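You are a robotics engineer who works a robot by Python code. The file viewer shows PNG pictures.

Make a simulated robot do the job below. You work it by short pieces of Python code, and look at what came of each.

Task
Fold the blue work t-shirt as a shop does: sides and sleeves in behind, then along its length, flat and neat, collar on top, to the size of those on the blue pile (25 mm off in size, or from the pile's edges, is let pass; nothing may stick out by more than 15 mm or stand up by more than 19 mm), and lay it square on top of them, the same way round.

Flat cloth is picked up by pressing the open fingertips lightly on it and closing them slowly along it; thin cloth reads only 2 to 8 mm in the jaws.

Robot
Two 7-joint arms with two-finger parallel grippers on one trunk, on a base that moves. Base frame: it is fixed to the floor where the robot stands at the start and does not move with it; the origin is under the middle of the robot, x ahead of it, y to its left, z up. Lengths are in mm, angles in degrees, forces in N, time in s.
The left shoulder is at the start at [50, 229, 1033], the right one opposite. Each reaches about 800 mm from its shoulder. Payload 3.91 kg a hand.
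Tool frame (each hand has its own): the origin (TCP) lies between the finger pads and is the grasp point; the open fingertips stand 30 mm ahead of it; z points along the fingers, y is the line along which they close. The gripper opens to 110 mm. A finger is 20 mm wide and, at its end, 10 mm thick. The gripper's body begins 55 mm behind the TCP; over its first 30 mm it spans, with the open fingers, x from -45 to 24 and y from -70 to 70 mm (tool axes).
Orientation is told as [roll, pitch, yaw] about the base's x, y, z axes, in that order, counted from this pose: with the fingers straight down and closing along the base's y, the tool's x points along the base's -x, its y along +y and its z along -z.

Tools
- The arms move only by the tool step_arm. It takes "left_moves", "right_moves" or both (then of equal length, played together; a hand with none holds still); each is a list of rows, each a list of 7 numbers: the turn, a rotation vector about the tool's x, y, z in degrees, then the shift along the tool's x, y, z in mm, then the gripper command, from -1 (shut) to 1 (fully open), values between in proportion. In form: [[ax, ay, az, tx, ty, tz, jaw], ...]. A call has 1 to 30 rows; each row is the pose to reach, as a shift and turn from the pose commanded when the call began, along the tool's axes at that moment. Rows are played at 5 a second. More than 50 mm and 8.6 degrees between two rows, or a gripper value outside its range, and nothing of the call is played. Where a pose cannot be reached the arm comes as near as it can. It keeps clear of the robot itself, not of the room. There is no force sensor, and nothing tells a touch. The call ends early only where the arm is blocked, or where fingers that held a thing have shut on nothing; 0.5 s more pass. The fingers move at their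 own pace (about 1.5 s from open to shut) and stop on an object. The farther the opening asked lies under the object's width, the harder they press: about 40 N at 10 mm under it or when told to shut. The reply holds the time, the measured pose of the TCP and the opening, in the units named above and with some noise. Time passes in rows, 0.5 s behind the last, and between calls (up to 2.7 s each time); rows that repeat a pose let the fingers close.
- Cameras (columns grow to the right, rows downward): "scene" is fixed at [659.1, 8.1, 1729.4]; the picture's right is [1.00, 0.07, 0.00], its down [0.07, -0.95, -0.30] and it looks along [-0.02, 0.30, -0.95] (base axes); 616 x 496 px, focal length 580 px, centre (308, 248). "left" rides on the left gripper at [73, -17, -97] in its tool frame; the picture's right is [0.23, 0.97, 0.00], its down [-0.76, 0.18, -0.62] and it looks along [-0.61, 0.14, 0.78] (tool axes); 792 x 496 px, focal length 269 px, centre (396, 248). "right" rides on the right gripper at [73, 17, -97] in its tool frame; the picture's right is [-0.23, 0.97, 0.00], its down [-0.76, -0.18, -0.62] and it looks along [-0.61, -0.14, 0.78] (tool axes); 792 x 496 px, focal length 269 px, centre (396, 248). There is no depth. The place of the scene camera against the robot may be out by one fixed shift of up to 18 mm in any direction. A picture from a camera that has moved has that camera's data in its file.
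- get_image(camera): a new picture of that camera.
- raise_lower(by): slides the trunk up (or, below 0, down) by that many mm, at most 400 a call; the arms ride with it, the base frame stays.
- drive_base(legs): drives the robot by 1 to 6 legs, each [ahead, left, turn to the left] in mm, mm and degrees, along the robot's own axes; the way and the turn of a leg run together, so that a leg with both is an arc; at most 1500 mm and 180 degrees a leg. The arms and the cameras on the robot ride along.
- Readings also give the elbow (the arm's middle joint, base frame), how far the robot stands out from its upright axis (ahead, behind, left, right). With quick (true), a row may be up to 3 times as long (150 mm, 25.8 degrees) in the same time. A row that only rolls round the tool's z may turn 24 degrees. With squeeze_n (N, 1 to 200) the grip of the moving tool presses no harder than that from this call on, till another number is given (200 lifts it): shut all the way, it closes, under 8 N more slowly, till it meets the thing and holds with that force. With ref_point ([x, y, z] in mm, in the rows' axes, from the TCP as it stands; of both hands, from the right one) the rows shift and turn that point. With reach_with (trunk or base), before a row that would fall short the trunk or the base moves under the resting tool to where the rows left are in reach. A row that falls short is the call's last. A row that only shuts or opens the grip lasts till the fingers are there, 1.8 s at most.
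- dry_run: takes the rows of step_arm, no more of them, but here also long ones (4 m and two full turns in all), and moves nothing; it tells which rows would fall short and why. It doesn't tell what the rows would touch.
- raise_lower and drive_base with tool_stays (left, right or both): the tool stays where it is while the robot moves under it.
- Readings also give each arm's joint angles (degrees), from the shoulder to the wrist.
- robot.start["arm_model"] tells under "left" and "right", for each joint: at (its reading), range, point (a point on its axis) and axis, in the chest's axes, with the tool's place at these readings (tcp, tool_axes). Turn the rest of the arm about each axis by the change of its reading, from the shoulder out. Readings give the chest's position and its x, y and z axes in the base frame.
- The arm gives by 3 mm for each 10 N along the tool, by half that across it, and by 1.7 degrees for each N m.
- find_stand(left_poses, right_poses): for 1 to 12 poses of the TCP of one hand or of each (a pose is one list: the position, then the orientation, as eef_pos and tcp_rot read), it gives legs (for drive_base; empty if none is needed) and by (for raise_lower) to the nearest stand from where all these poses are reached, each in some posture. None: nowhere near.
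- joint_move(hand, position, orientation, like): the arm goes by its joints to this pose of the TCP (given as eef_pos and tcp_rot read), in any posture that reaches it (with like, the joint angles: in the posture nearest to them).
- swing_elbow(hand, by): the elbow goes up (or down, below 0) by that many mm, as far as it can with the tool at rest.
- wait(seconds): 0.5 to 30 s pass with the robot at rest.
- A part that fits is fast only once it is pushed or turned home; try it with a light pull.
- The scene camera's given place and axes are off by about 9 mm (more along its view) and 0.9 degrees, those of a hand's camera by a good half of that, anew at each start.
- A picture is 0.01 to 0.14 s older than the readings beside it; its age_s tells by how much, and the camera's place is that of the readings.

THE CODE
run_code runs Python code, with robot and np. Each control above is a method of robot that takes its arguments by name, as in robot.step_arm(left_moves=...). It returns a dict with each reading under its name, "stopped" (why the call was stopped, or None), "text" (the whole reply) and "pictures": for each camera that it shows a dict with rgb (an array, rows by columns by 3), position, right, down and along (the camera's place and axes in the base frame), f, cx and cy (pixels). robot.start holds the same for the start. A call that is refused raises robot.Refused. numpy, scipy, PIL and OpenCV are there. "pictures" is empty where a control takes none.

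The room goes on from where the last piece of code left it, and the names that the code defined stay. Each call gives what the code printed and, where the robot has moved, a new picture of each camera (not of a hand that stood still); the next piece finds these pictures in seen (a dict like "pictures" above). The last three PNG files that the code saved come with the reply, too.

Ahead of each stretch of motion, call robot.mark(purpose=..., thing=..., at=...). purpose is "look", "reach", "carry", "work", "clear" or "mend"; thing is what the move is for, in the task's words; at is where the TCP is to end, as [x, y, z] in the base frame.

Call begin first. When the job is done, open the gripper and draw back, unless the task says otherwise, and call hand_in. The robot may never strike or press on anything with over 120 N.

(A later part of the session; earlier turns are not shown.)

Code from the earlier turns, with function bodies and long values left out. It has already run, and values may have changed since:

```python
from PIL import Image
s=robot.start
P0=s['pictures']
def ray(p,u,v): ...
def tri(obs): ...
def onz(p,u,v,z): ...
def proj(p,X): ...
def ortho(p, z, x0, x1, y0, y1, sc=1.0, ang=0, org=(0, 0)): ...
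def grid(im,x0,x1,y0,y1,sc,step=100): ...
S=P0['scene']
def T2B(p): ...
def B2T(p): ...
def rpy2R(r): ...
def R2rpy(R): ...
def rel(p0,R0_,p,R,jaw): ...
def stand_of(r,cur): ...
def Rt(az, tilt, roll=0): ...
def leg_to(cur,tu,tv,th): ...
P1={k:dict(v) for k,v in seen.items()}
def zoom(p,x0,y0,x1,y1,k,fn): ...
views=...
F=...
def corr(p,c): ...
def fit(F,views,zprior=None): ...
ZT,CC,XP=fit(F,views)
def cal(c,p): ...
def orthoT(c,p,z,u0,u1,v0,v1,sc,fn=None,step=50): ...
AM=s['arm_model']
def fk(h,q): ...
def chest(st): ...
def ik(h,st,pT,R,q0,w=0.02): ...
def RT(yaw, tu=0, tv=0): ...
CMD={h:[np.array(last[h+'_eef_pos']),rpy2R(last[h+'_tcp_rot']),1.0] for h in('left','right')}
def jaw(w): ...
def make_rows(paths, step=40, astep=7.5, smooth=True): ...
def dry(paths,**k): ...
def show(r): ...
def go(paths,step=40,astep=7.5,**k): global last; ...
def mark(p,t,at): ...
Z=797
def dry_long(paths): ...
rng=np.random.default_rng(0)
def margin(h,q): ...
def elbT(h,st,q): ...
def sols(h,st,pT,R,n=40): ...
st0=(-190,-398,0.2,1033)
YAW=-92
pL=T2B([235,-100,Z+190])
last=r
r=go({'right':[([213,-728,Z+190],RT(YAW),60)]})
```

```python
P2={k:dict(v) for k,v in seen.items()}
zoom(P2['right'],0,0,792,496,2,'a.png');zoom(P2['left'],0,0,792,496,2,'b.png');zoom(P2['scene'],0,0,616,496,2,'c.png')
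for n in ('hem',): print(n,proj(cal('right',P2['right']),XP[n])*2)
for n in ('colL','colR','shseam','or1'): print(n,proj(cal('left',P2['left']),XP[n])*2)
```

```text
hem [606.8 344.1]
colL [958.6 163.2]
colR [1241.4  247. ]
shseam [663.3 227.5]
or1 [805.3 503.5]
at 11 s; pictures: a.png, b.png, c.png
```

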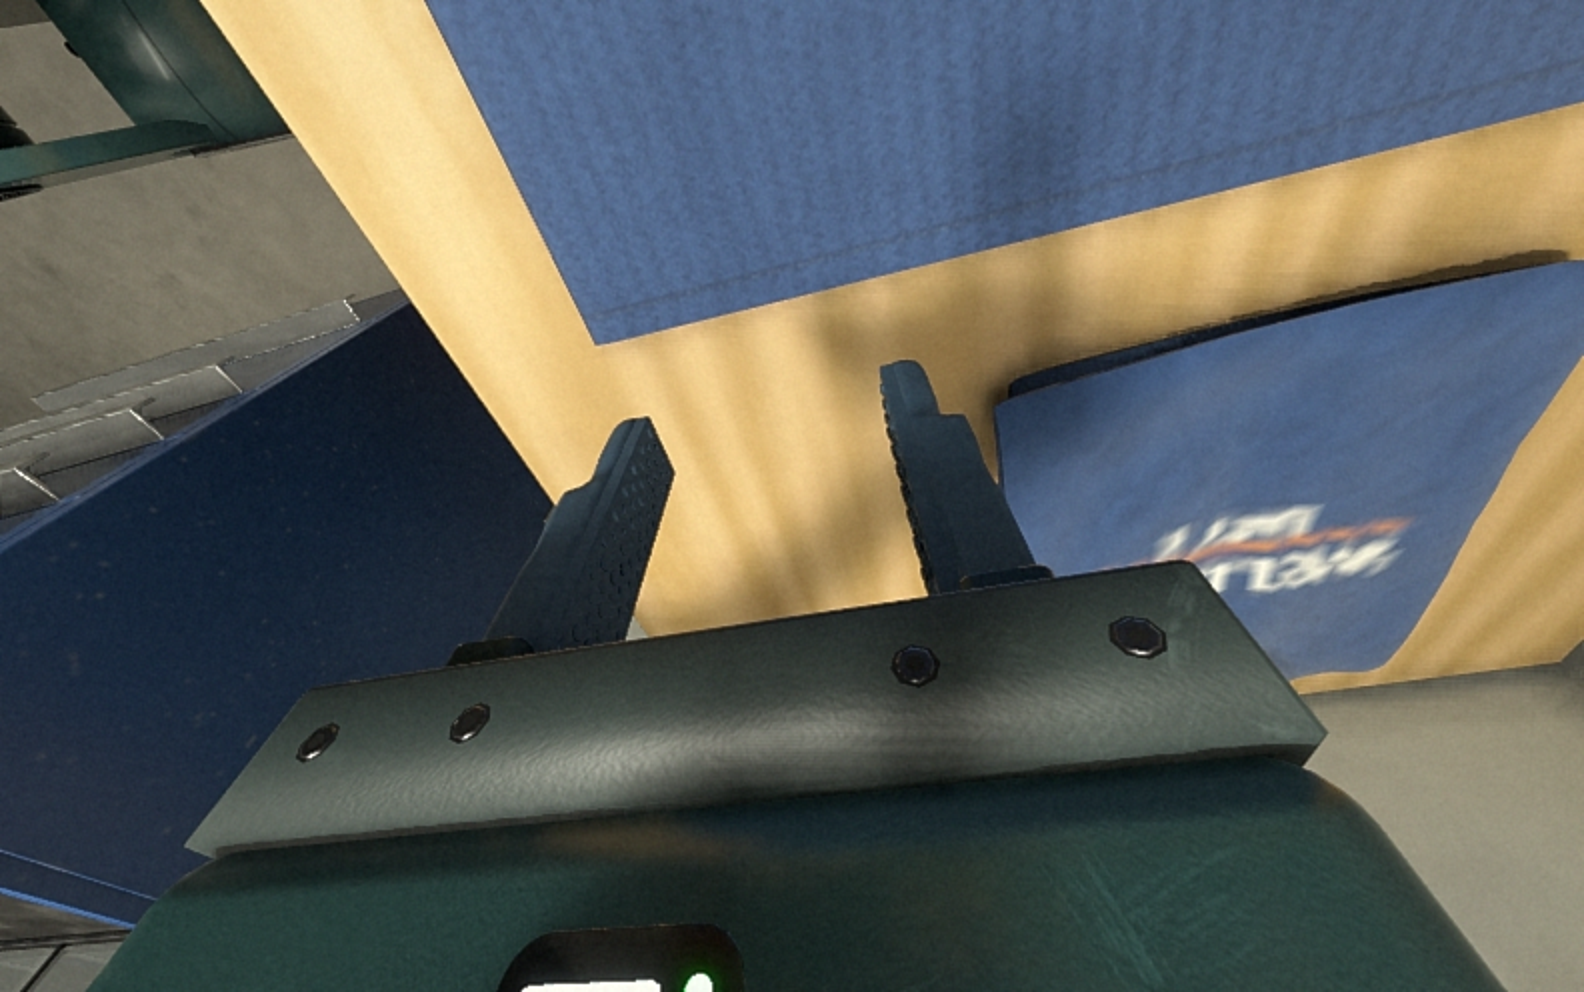

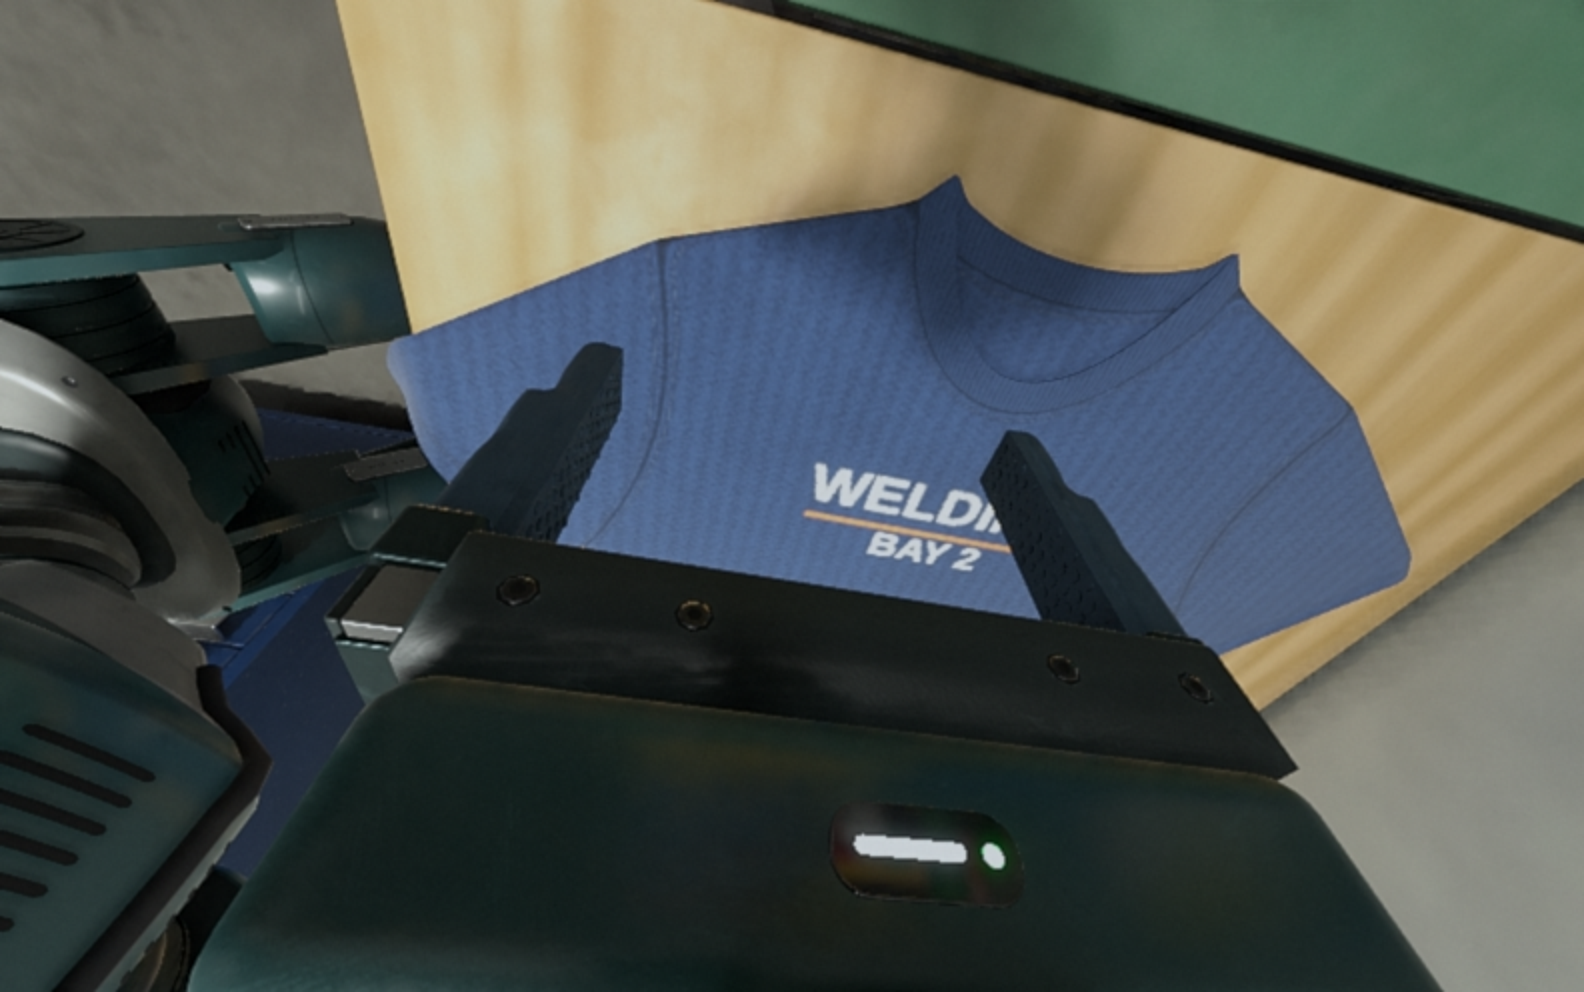

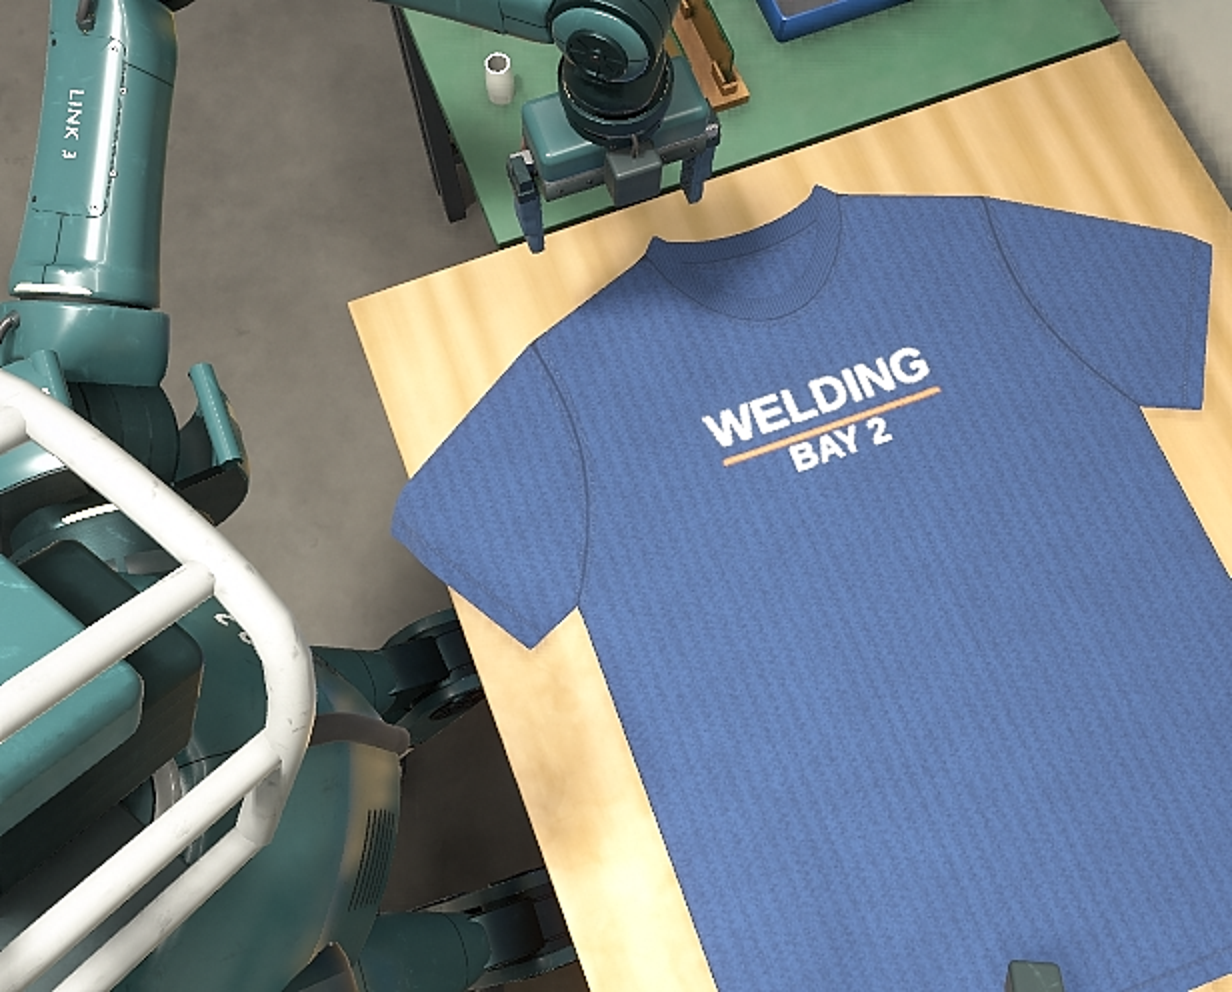

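```python
views.update({'R2':('right',P2['right']),'L2':('left',P2['left'])})
F['hem']['R2']=(596,345);F['colL']['L2']=(957,175);F['colR']['L2']=(1238,254);F['shseam']['L2']=(659,240);F['or1']['L2']=(804,513)
F['sh2']=dict(S=(985,197),L2=(1352,407))
F['tfarR']=dict(R2=(1560,662));del F['tfarR']
def toolpt(r,h,x): return np.array(r[h+'_eef_pos'])+rpy2R(r[h+'_tcp_rot'])@np.array(x,float)
for h,key,rr in(('right','R0',s),('left','L0',s)):
    for x in([10,-55,30],[-10,-55,30],[10,55,30],[-10,55,30]):
        print(h,x,proj(views[key][1],toolpt(rr,h,x))*2,proj(cal(h,views[key][1]),toolpt(rr,h,x))*2)
for y in(-60,60): print(proj(S,toolpt(last,'left',[0,y,30]))*2,proj(cal('scene',S),toolpt(last,'left',[0,y,30]))*2)
ZT,CC,XP=fit(F,views)
print({k:v.round(2).tolist() for k,v in CC.items()})
for n,X in XP.items(): print(n,B2T(X),{k:(proj(cal(*views[k]),X)*2-np.array(uv)).round().tolist() for k,uv in F[n].items()})
```

```text
right [10, -55, 30] [588.8 427.5] [574.5 433.8]
right [-10, -55, 30] [619.4 483.9] [607.6 491.3]
right [10, 55, 30] [1000.5  340.3] [1000.1  342.2]
right [-10, 55, 30] [999.8 410.1] [1000.1  414.6]
left [10, -55, 30] [582.  337.9] [612.  341.1]
left [-10, -55, 30] [582.6 408.1] [609.9 407. ]
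left [10, 55, 30] [995.1 426.2] [999.4 426.6]
left [-10, 55, 30] [964.2 482.8] [969.4 480.2]
[572.6 252.7] [533.8 242.8]
[723.1 206.6] [687.9 194.2]
cost 49.84092797387565 Z 798.2326419395057 +- 2.643581972915075
{'scene': [-0.08, 0.48, 0.72, 16.9, 2.42, 23.23], 'right': [0.09, -0.65, 0.22, 4.09, -2.64, 4.37], 'left': [-0.24, 0.09, -0.09, -5.99, -0.48, -9.49]}
slv_low [  68.3 -345.2  798.2] {'S': [0.0, -1.0], 'R0': [-1.0, -1.0], 'L0': [-2.0, 1.0]}
armpit [ 114.4 -327.9  798.2] {'S': [-1.0, 0.0], 'R0': [-0.0, -1.0], 'L0': [-2.0, 1.0], 'L1': [-3.0, 2.0]}
tcorner [ 27.8  -5.7 798.2] {'S': [-0.0, 1.0], 'L0': [-1.0, 1.0], 'L1': [0.0, -0.0]}
colL [298.1 -44.6 798.2] {'S': [2.0, -0.0], 'R0': [-2.0, -1.0], 'L0': [0.0, -1.0], 'R1': [-3.0, 1.0], 'L1': [0.0, 3.0], 'L2': [-1.0, -4.0]}
colR [453.6 -50.4 798.2] {'S': [0.0, 0.0], 'R0': [-2.0, -3.0], 'R1': [-2.0, 1.0], 'L1': [0.0, 3.0], 'L2': [-0.0, -1.0]}
shseam [ 162.7 -100.3  798.2] {'S': [-0.0, -0.0], 'R0': [-0.0, 2.0], 'L0': [0.0, 2.0], 'L1': [-1.0, -3.0], 'L2': [1.0, -5.0]}
hem [ 101.8 -741.5  798.2] {'R0': [-0.0, -1.0], 'L0': [-2.0, 3.0], 'R1': [1.0, -0.0], 'R2': [1.0, -0.0]}
hemfar [ 595.3 -759.3  798.2] {'R1': [-1.0, 0.0], 'L1': [-1.0, 3.0]}
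arm2 [ 615.7 -345.6  798.2] {'S': [-0.0, 1.0], 'R1': [0.0, 1.0]}
low2 [ 663.2 -365.7  798.2] {'S': [0.0, 0.0], 'R1': [-0.0, 0.0]}
or1 [ 270.9 -261.2  798.2] {'S': [1.0, 1.0], 'R0': [-4.0, -1.0], 'R1': [-0.0, 1.0], 'L1': [-0.0, 3.0], 'L2': [-1.0, -5.0]}
or2 [ 466.4 -267.9  798.2] {'S': [0.0, 0.0], 'R0': [-1.0, -2.0], 'L1': [-1.0, 2.0]}
tfar [785.9 -16.3 798.2] {'S': [-1.0, -1.0], 'R0': [-3.0, -0.0]}
sh2 [ 586.  -115.6  798.2] {'S': [-1.0, -1.0], 'L2': [-0.0, 0.0]}
at 11 s; pictures: none, as the robot has not moved
```

```python
R1c=cal('right',P1['right']);R2c=cal('right',P2['right']);L2c=cal('left',P2['left'])
def c5(x,y): return (20+x/5,160+y/5)
for n,a,b in(('near fold corner',c5(815,130),(997/2,403/2)),('orange far',c5(900,672),(1411/2,521/2)),('far collar corner',c5(655,777),(1385/2,667/2)),('B',c5(870,580),(1322/2,506/2))):
    x,e=tri([(R1c,*a),(R2c,*b)]);print(n,B2T(x),e)
a=orthoT('right',P1['right'],820,250,700,-1250,-750,1.7);b=orthoT('right',P2['right'],820,250,700,-1250,-750,1.7)
Image.fromarray(np.hstack([a,b])).save('a.png')
for n,(u,v) in dict(cabtop=(160,895),cabtop2=(0,870)).items(): print(n,B2T(onz(R2c,u/2,v/2,915)))
print('cab floor corner',B2T(onz(R2c,410/2,305/2,0)))
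for k,o in {'cab corner':dict(right=(590,130),left=(388,41)),'cab/wall skirting':dict(right=(468,277),left=(195,103))}.items():
    x,e=tri([(cal(c,P0[c]),u/2,v/2) for c,(u,v) in o.items()]);print(k,B2T(x),e)
print('table far right corner',B2T(onz(R2c,1560/2,662/2,798)),'near edge',B2T(onz(R2c,555/2,505/2,798)),B2T(onz(R2c,202/2,0,798)))
x,e=tri([(cal('scene',P2['scene']),405/2,745/2),(L2c,270/2,765/2)]);print('chest front',B2T(x),e)
```

```text
near fold corner [ 301.5 -819.7  825.5] [0.7, 0.7]
orange far [ 525.9 -953.4  840.1] [1.5, 1.5]
far collar corner [  550.7 -1093.1   852.4] [0.7, 0.7]
B [ 477.  -931.9  836.1] [1.0, 1.0]
cabtop [ -509.5 -1084.2   915. ]
cabtop2 [-579.5 -995.2  915. ]
cab floor corner [-602.2 -801.7    0. ]
cab corner [-376.4 -762.4  109.2] [0.4, 0.4]
cab/wall skirting [ -392.3 -1240.1   -25.5] [0.2, 0.2]
table far right corner [  770.5 -1231.9   798. ] near edge [  18.7 -835.4  798. ] [  22.7 -574.8  798. ]
chest front [ -28.3 -401.6  940.8] [1.8, 1.8]
at 11 s; pictures: a.png
```

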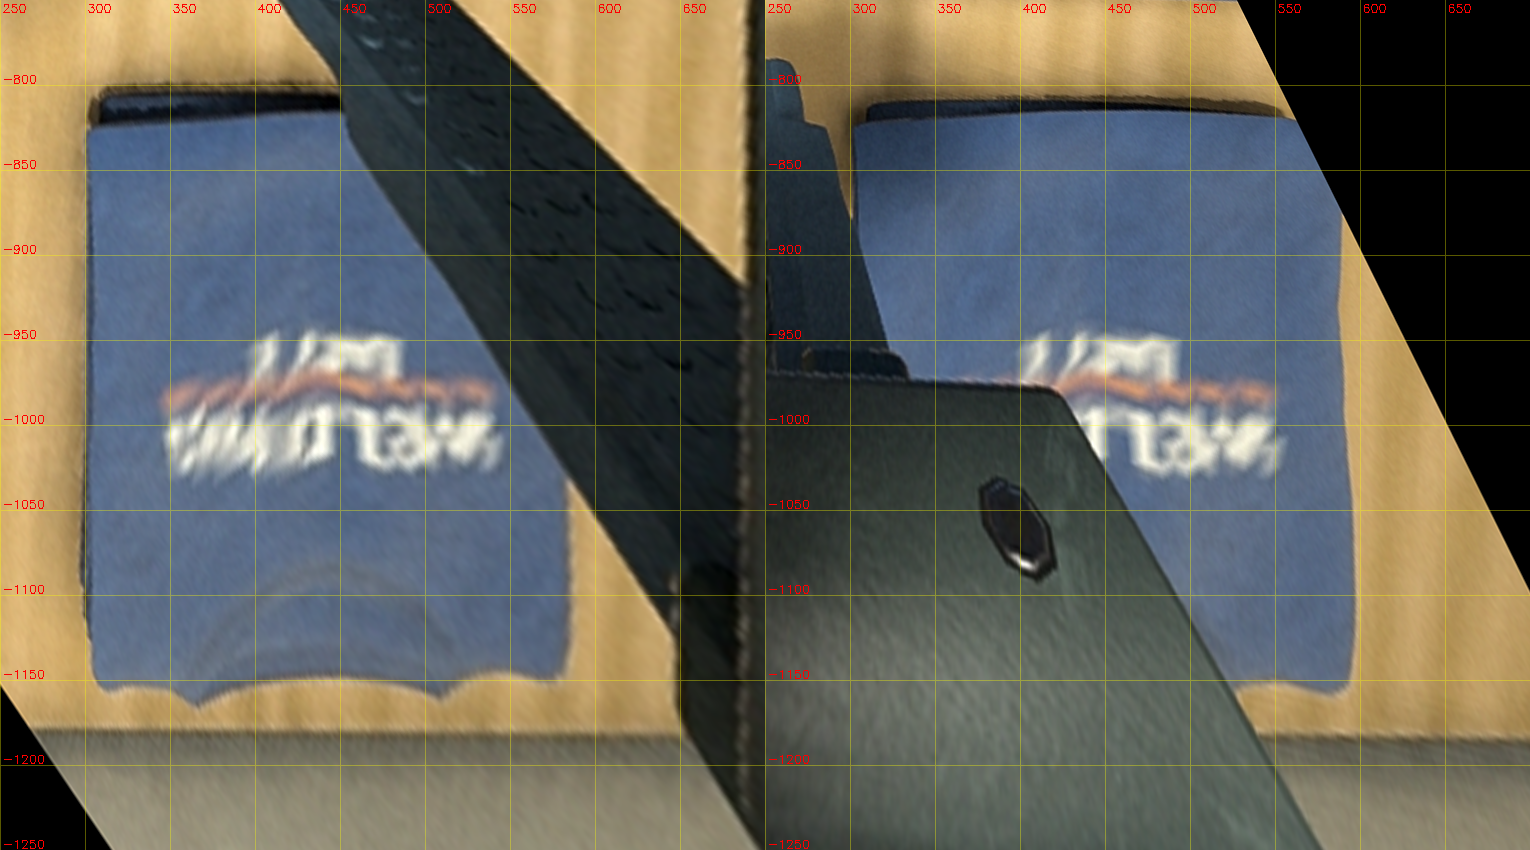

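```python
Z=798
gL=np.array([232,-100.]);gR=np.array([207.5,-726.]);YAW=-92.2
mark('reach','blue work t-shirt, near fold line',[*gL,Z+30])
r=go({'left':[([*gL,Z+60],RT(YAW),60),([*gL,Z+33],RT(YAW),60)],'right':[([*gR,Z+60],RT(YAW),60),([*gR,Z+33],RT(YAW),60)]},step=[35,14])
r=go({'left':[([*gL,Z+28],RT(YAW),60)],'right':[([*gR,Z+28],RT(YAW),60)]})
```

```text
left T [ 232.5 -100.6  833. ] err [ 0.5 -0.6  2. ] rot [0.1, 0.1, -67.3] w 59.4 q [114.2, 60.7, -122.0, 110.7, 97.2, -76.2, -46.6] elb [  14.6   94.  1091.9]
right T [ 207.4 -726.1  833.7] err [-0.1 -0.1  2.7] rot [0.2, 0.0, -67.2] w 60.0 q [117.2, 69.6, -123.9, 115.3, -85.3, 78.7, -45.1] elb [ -22.8 -911.4 1080. ]
t 12.6 stopped None base [-188.9 -398.1   25.2] chest [-190.5 -397.8 1033.6] [480.0, 300.0, 560.0, 580.0]
left T [ 232.4 -100.7  832.7] err [ 0.4 -0.7  6.7] rot [0.2, 0.1, -67.3] w 59.4 q [113.9, 60.6, -121.9, 110.5, 97.1, -76.0, -46.7] elb [  15.4   93.7 1092. ]
right T [ 207.4 -726.   833.4] err [-0.1  0.   7.4] rot [0.2, -0.1, -67.1] w 60.0 q [116.9, 69.4, -123.8, 115.1, -85.3, 78.6, -45.1] elb [ -21.3 -910.7 1080. ]
t 13.1 stopped None base [-189.  -398.    25.2] chest [-191.3 -397.8 1033.8] [480.0, 300.0, 560.0, 580.0]
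at 13 s; pictures: scene, right, left
```

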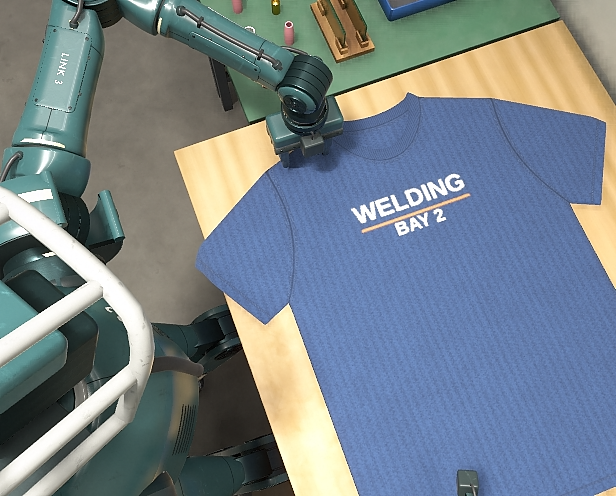

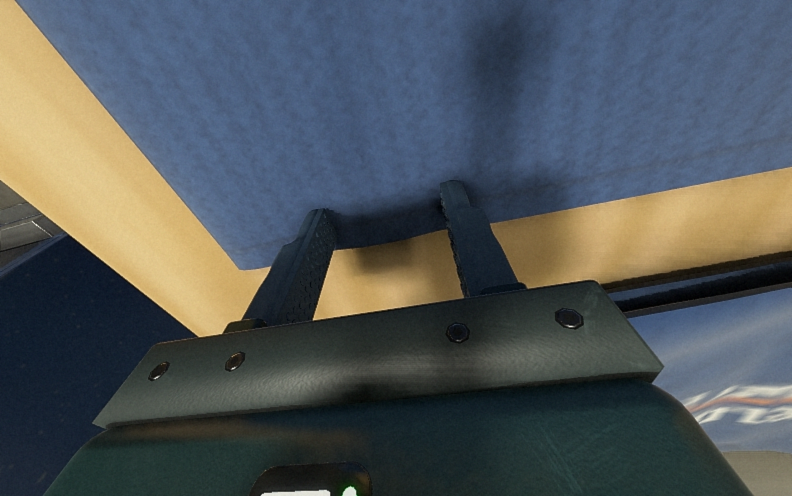

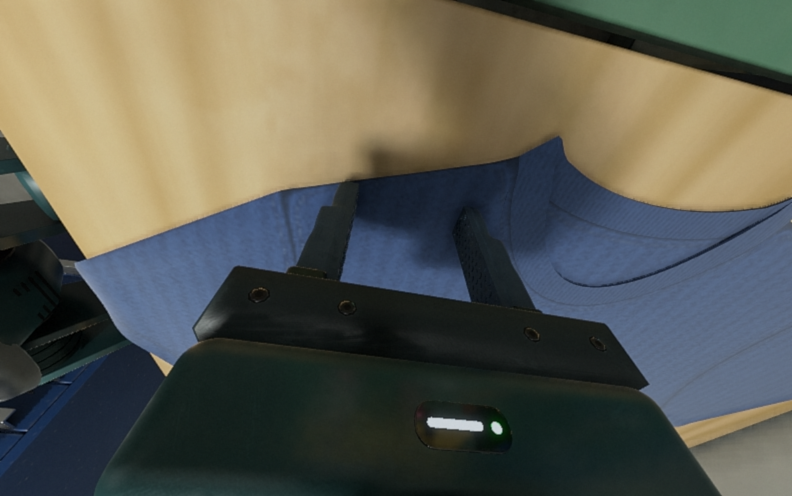

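```python
P3={k:dict(v) for k,v in seen.items()}
ZC=833.2
ws=[60,54,48,42,36,30,24,18,12,6,0,0,0]
mark('work','blue work t-shirt, pinch the near fold line',[*gL,ZC])
r=go({'left':[([*gL,ZC-2.5],RT(YAW),w) for w in ws],'right':[([*gR,ZC-2.2],RT(YAW),w) for w in ws]})
```

```text
left T [ 232.7 -100.7  833.2] err [ 0.7 -0.7  2.5] rot [0.2, -0.3, -67.3] w 4.8 q [113.7, 61.0, -121.3, 110.7, 97.2, -76.2, -46.8] elb [  13.8   94.6 1090.1]
right T [ 208.6 -726.   833.9] err [1.1 0.  2.9] rot [0.1, -0.1, -67.3] w 7.0 q [116.7, 69.5, -123.3, 115.0, -85.2, 78.9, -45.1] elb [ -21.3 -910.7 1080. ]
t 24.4 stopped None base [-188.9 -398.1   25.2] chest [-190.  -397.7 1033.3] [480.0, 300.0, 560.0, 580.0]
at 25 s; pictures: scene, right, left
```

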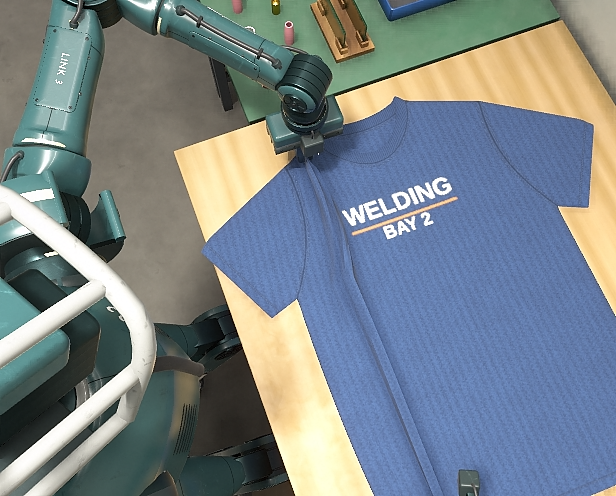

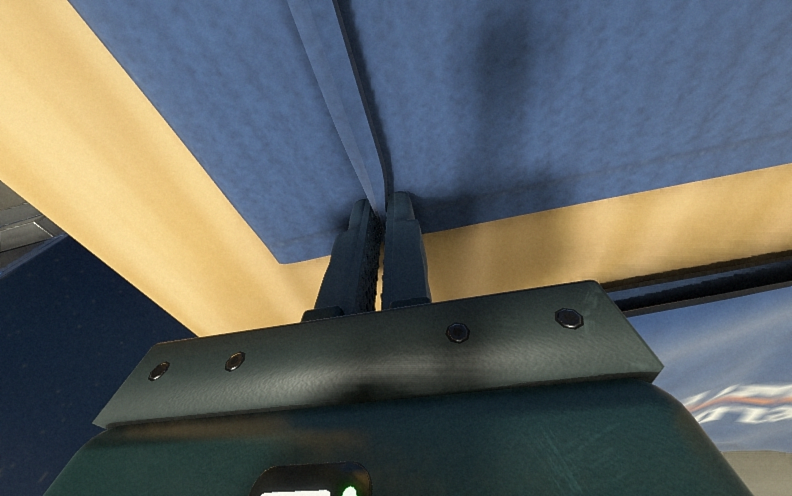

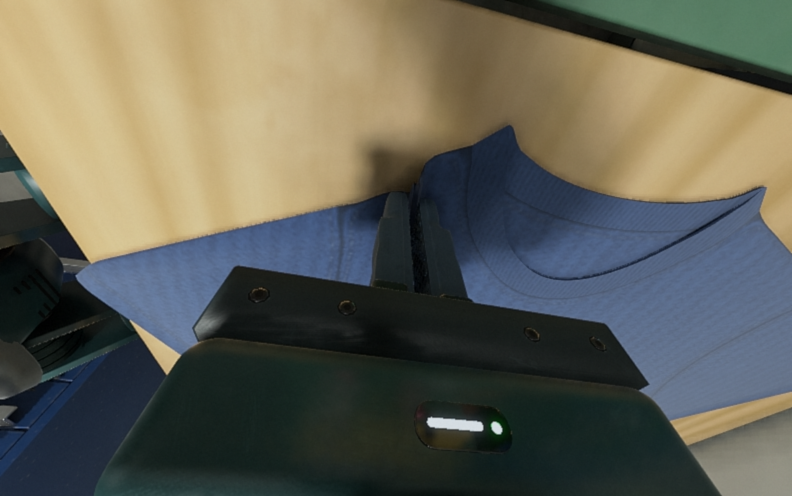

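```python
mark('work','blue work t-shirt, lift by the near fold line',[225,-98,Z+280])
pth={'left':[([232,-99,ZC+25],RT(YAW),0),([228,-97,ZC+250],RT(YAW,20),0)],'right':[([208,-727,ZC+25],RT(YAW),0),([218,-729,ZC+250],RT(YAW,20),0)]}
r=go(pth,step=[13,25])
```

```text
left T [ 228.4  -97.  1083.6] err [ 0.4 -0.   0.4] rot [19.8, 1.0, -67.3] w 4.8 q [140.6, 62.6, -106.8, 108.7, 106.4, -95.9, -47.8] elb [ -36.5   98.  1152.1]
right T [ 218.2 -728.8 1083.7] err [0.2 0.2 0.5] rot [19.9, 0.5, -66.9] w 3.4 q [140.7, 68.3, -105.0, 109.3, -75.1, 99.4, -47.1] elb [ -49.8 -907.7 1132. ]
t 28.5 stopped None base [-188.9 -398.1   25.2] chest [-189.7 -398.  1032.3] [460.0, 300.0, 560.0, 580.0]
at 29 s; pictures: scene, right, left
```

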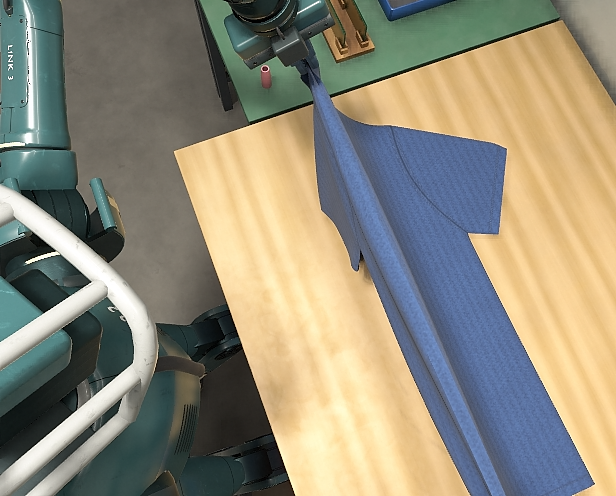

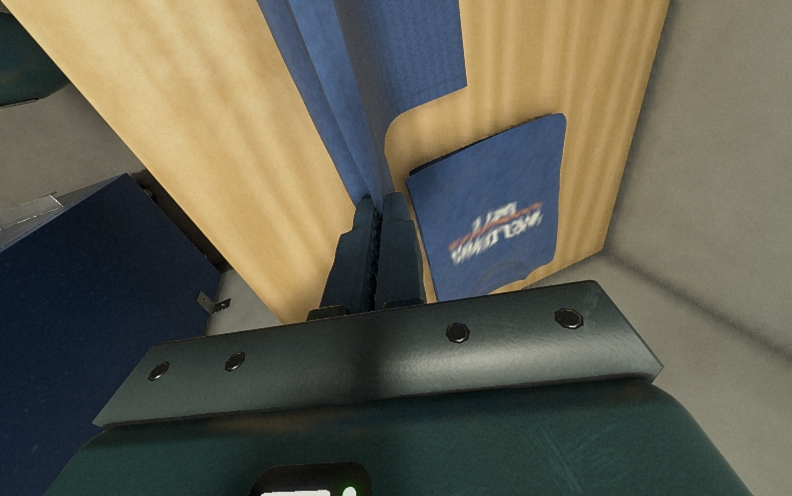

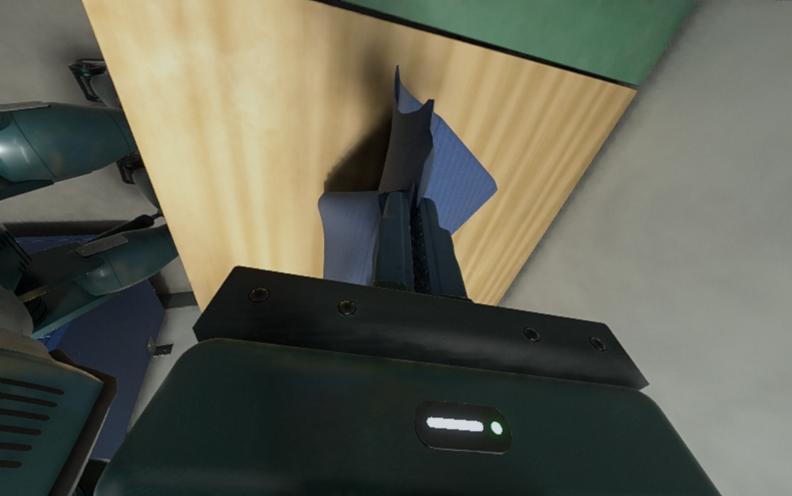

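```python
P4={k:dict(v) for k,v in seen.items()}
zoom(P4['right'],300,60,640,330,4,'a.png');zoom(P4['left'],280,40,540,300,4,'b.png');zoom(P4['scene'],250,30,616,496,2,'c.png')
```

```text
at 29 s; pictures: a.png, b.png, c.png
```

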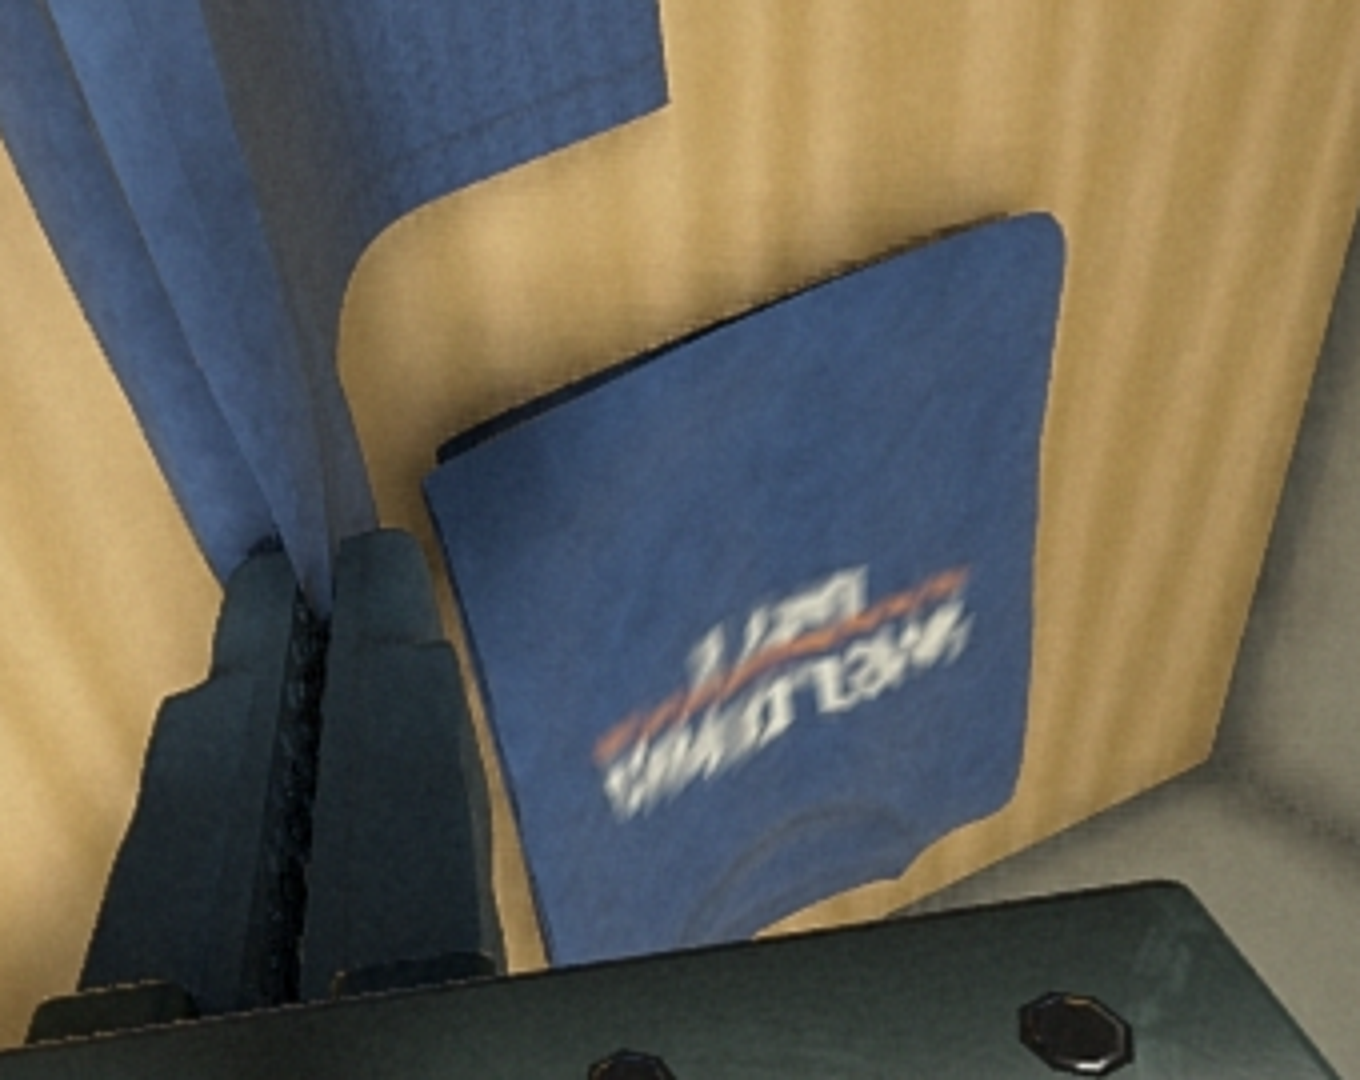

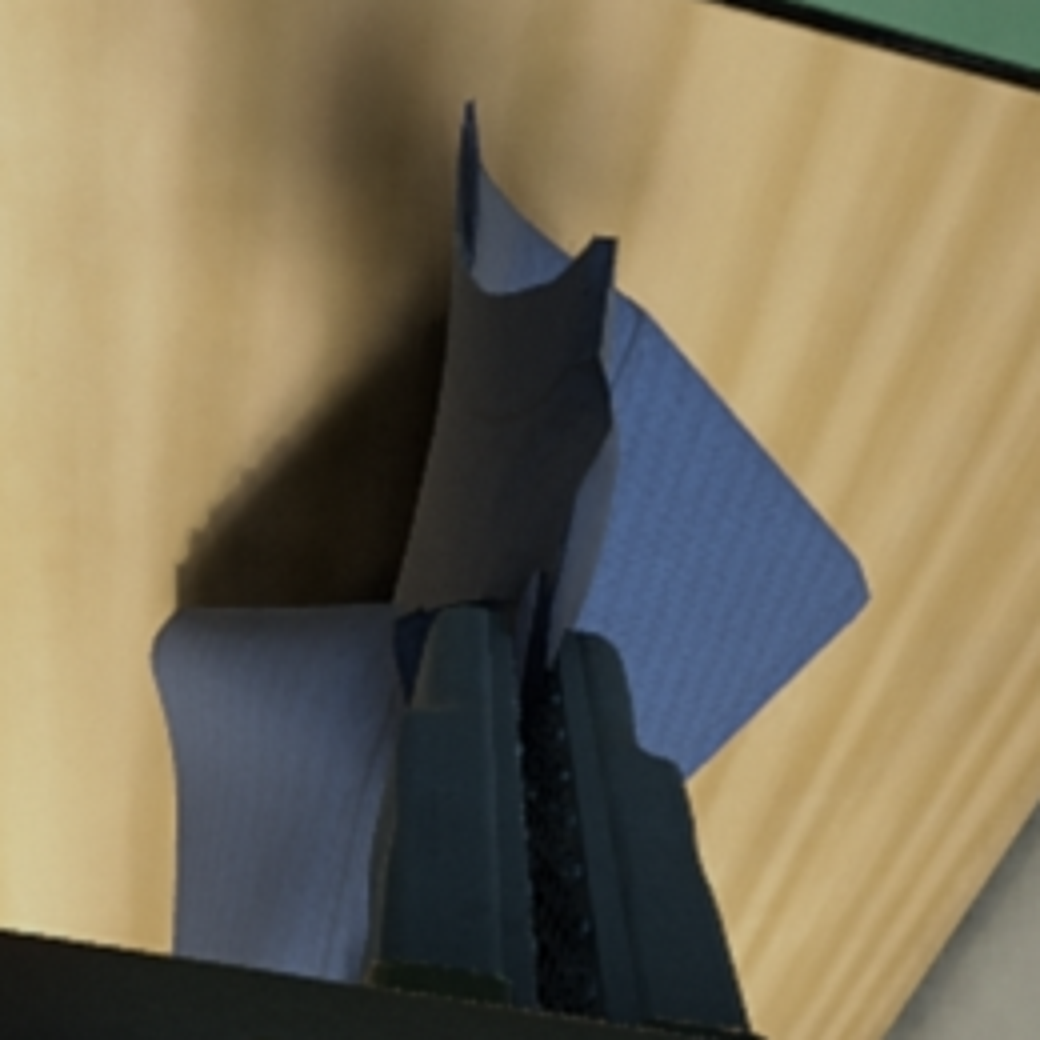

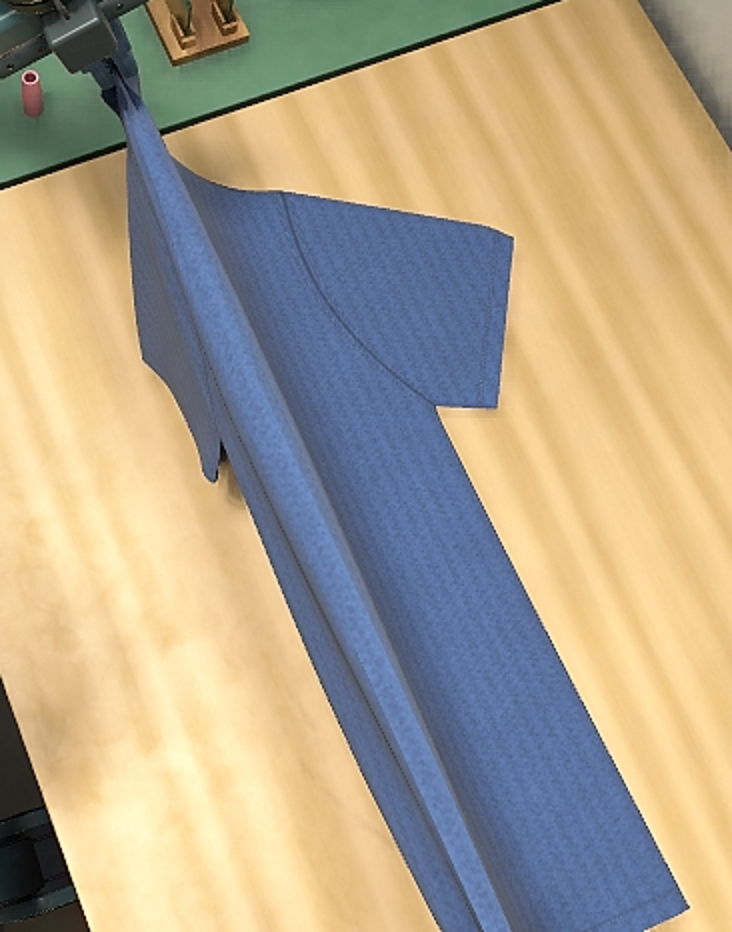

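```python
R4c=cal('right',P4['right']);R3c=cal('right',P3['right'])
def c4(x,y): return (300+x/4,60+y/4)
obs={'near fold corner':[(R1c,*c5(815,130)),(R2c,997/2,403/2),(R4c,*c4(425,483))],
'orange far':[(R1c,*c5(900,672)),(R2c,1411/2,521/2),(R4c,*c4(968,575))],
'orange near':[(R1c,*c5(520,330)),(R4c,*c4(597,750))],
'far collar corner':[(R1c,*c5(655,777)),(R2c,1385/2,667/2),(R4c,*c4(1012,800))],
'collar tip far':[(R1c,*c5(515,688)),(R4c,*c4(900,878))],
'B':[(R1c,*c5(870,580)),(R2c,1322/2,506/2),(R4c,*c4(865,567))]}
for n,o in obs.items():
    x,e=tri(o);print(n,B2T(x),e)
print('table corner',B2T(onz(R4c,*c4(1210,762),802)))
a=orthoT('right',P2['right'],828,250,700,-1250,-750,1.7);b=orthoT('right',P4['right'],828,250,700,-1250,-750,1.7)
Image.fromarray(np.hstack([a,b])).save('a.png')
zoom(P3['right'],560,220,792,496,4,'b.png')
```

```text
near fold corner [ 302.5 -821.7  823.2] [1.1, 0.6, 0.8]
orange far [ 529.7 -958.   837.2] [2.2, 1.0, 1.2]
orange near [ 336.4 -950.7  849. ] [1.1, 1.1]
far collar corner [  558.6 -1105.7   846.3] [2.0, 0.7, 1.5]
collar tip far [  512.1 -1161.8   819.9] [1.4, 1.4]
B [ 476.2 -930.2  837.6] [1.1, 1.1, 0.7]
table corner [  763.6 -1223.1   802. ]
at 29 s; pictures: a.png, b.png
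```

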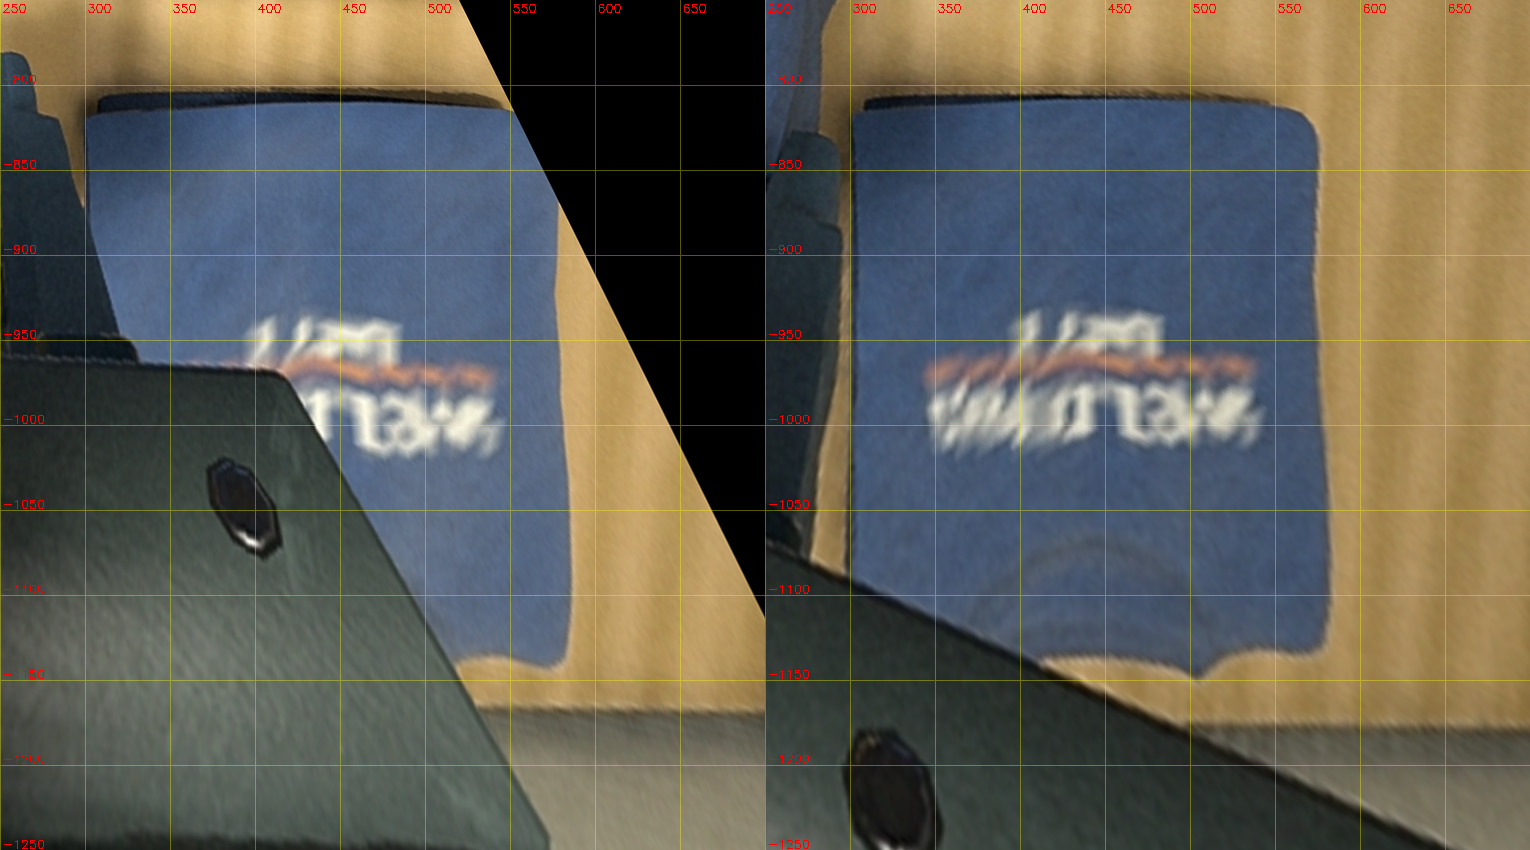

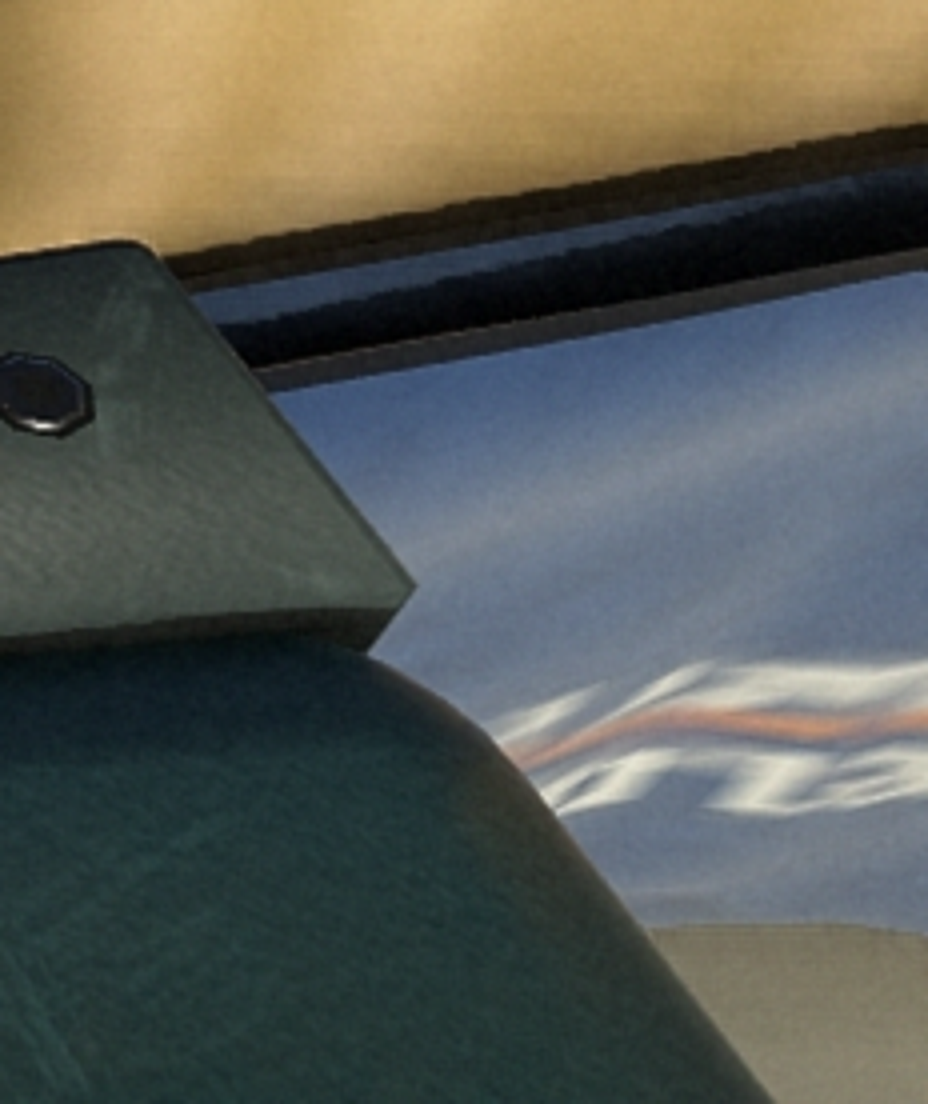

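```python
def onv(p,u,v,vv):
    o,d=ray(p,u,v);a=B2T(o);b=B2T(o+d)-a;return a+b*(vv-a[1])/b[1]
for n,(u,v) in dict(pelvis=(262,430),pelvis2=(240,378),waist=(240,580),chestlow=(222,680),chest=(270,765),chest2=(200,900)).items():
    print(n,onv(L2c,u/2,v/2,-398),onv(L2c,u/2,v/2,-340))
def pp(u,z,t,yaw=-90): return ([u,-97,z],RT(yaw,t),0),([u,-729,z],RT(yaw,t),0)
def both(l): 
    a=[pp(*x) for x in l];return {'left':[x[0] for x in a],'right':[x[1] for x in a]}
dry_long(both([(200,ZC+400,38),(130,ZC+520,50),(130,ZC+330,30),(150,ZC+320,25),(300,ZC+150,10),(445,ZC+10,0)]))
```

```text
pelvis [-240.4 -398.   637.5] [-170.3 -340.   707.5]
pelvis2 [-318.8 -398.   555.9] [-236.6 -340.   638.5]
waist [-131.5 -398.   815.4] [ -78.2 -340.   858. ]
chestlow [ -85.5 -398.   893.7] [ -39.3 -340.   924.2]
chest [ -24.  -398.   942.3] [  12.8 -340.   965.3]
chest2 [ -10.9 -398.  1007.3] [  23.8 -340.  1020.3]
6 rows: every row is in reach
at 29 s; pictures: scene
```

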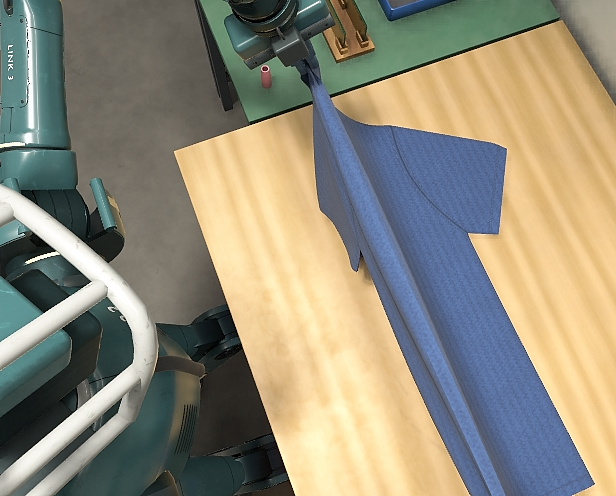

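```python
mark('work','blue work t-shirt, lift it clear to turn it over',[110,-97,ZC+525])
r=go(both([(190,ZC+400,38),(110,ZC+525,50)]),step=25)
```

```text
left T [ 109.6  -97.8 1358. ] err [-0.4 -0.8 -0.2] rot [50.0, 0.2, -65.2] w 4.8 q [164.6, 52.1, -86.9, 88.5, 105.6, -112.5, -50.4] elb [ -87.8   63.5 1232.1]
right T [ 110.7 -728.4 1358.3] err [0.7 0.6 0.1] rot [49.8, 0.0, -65.2] w 3.4 q [164.9, 55.0, -86.9, 86.8, -76.3, 114.2, -54.7] elb [ -88.  -868.7 1221.1]
t 32.3 stopped None base [-188.9 -398.1   25.2] chest [-189.5 -398.1 1032.8] [330.0, 300.0, 520.0, 530.0]
at 32 s; pictures: scene, right, left
```

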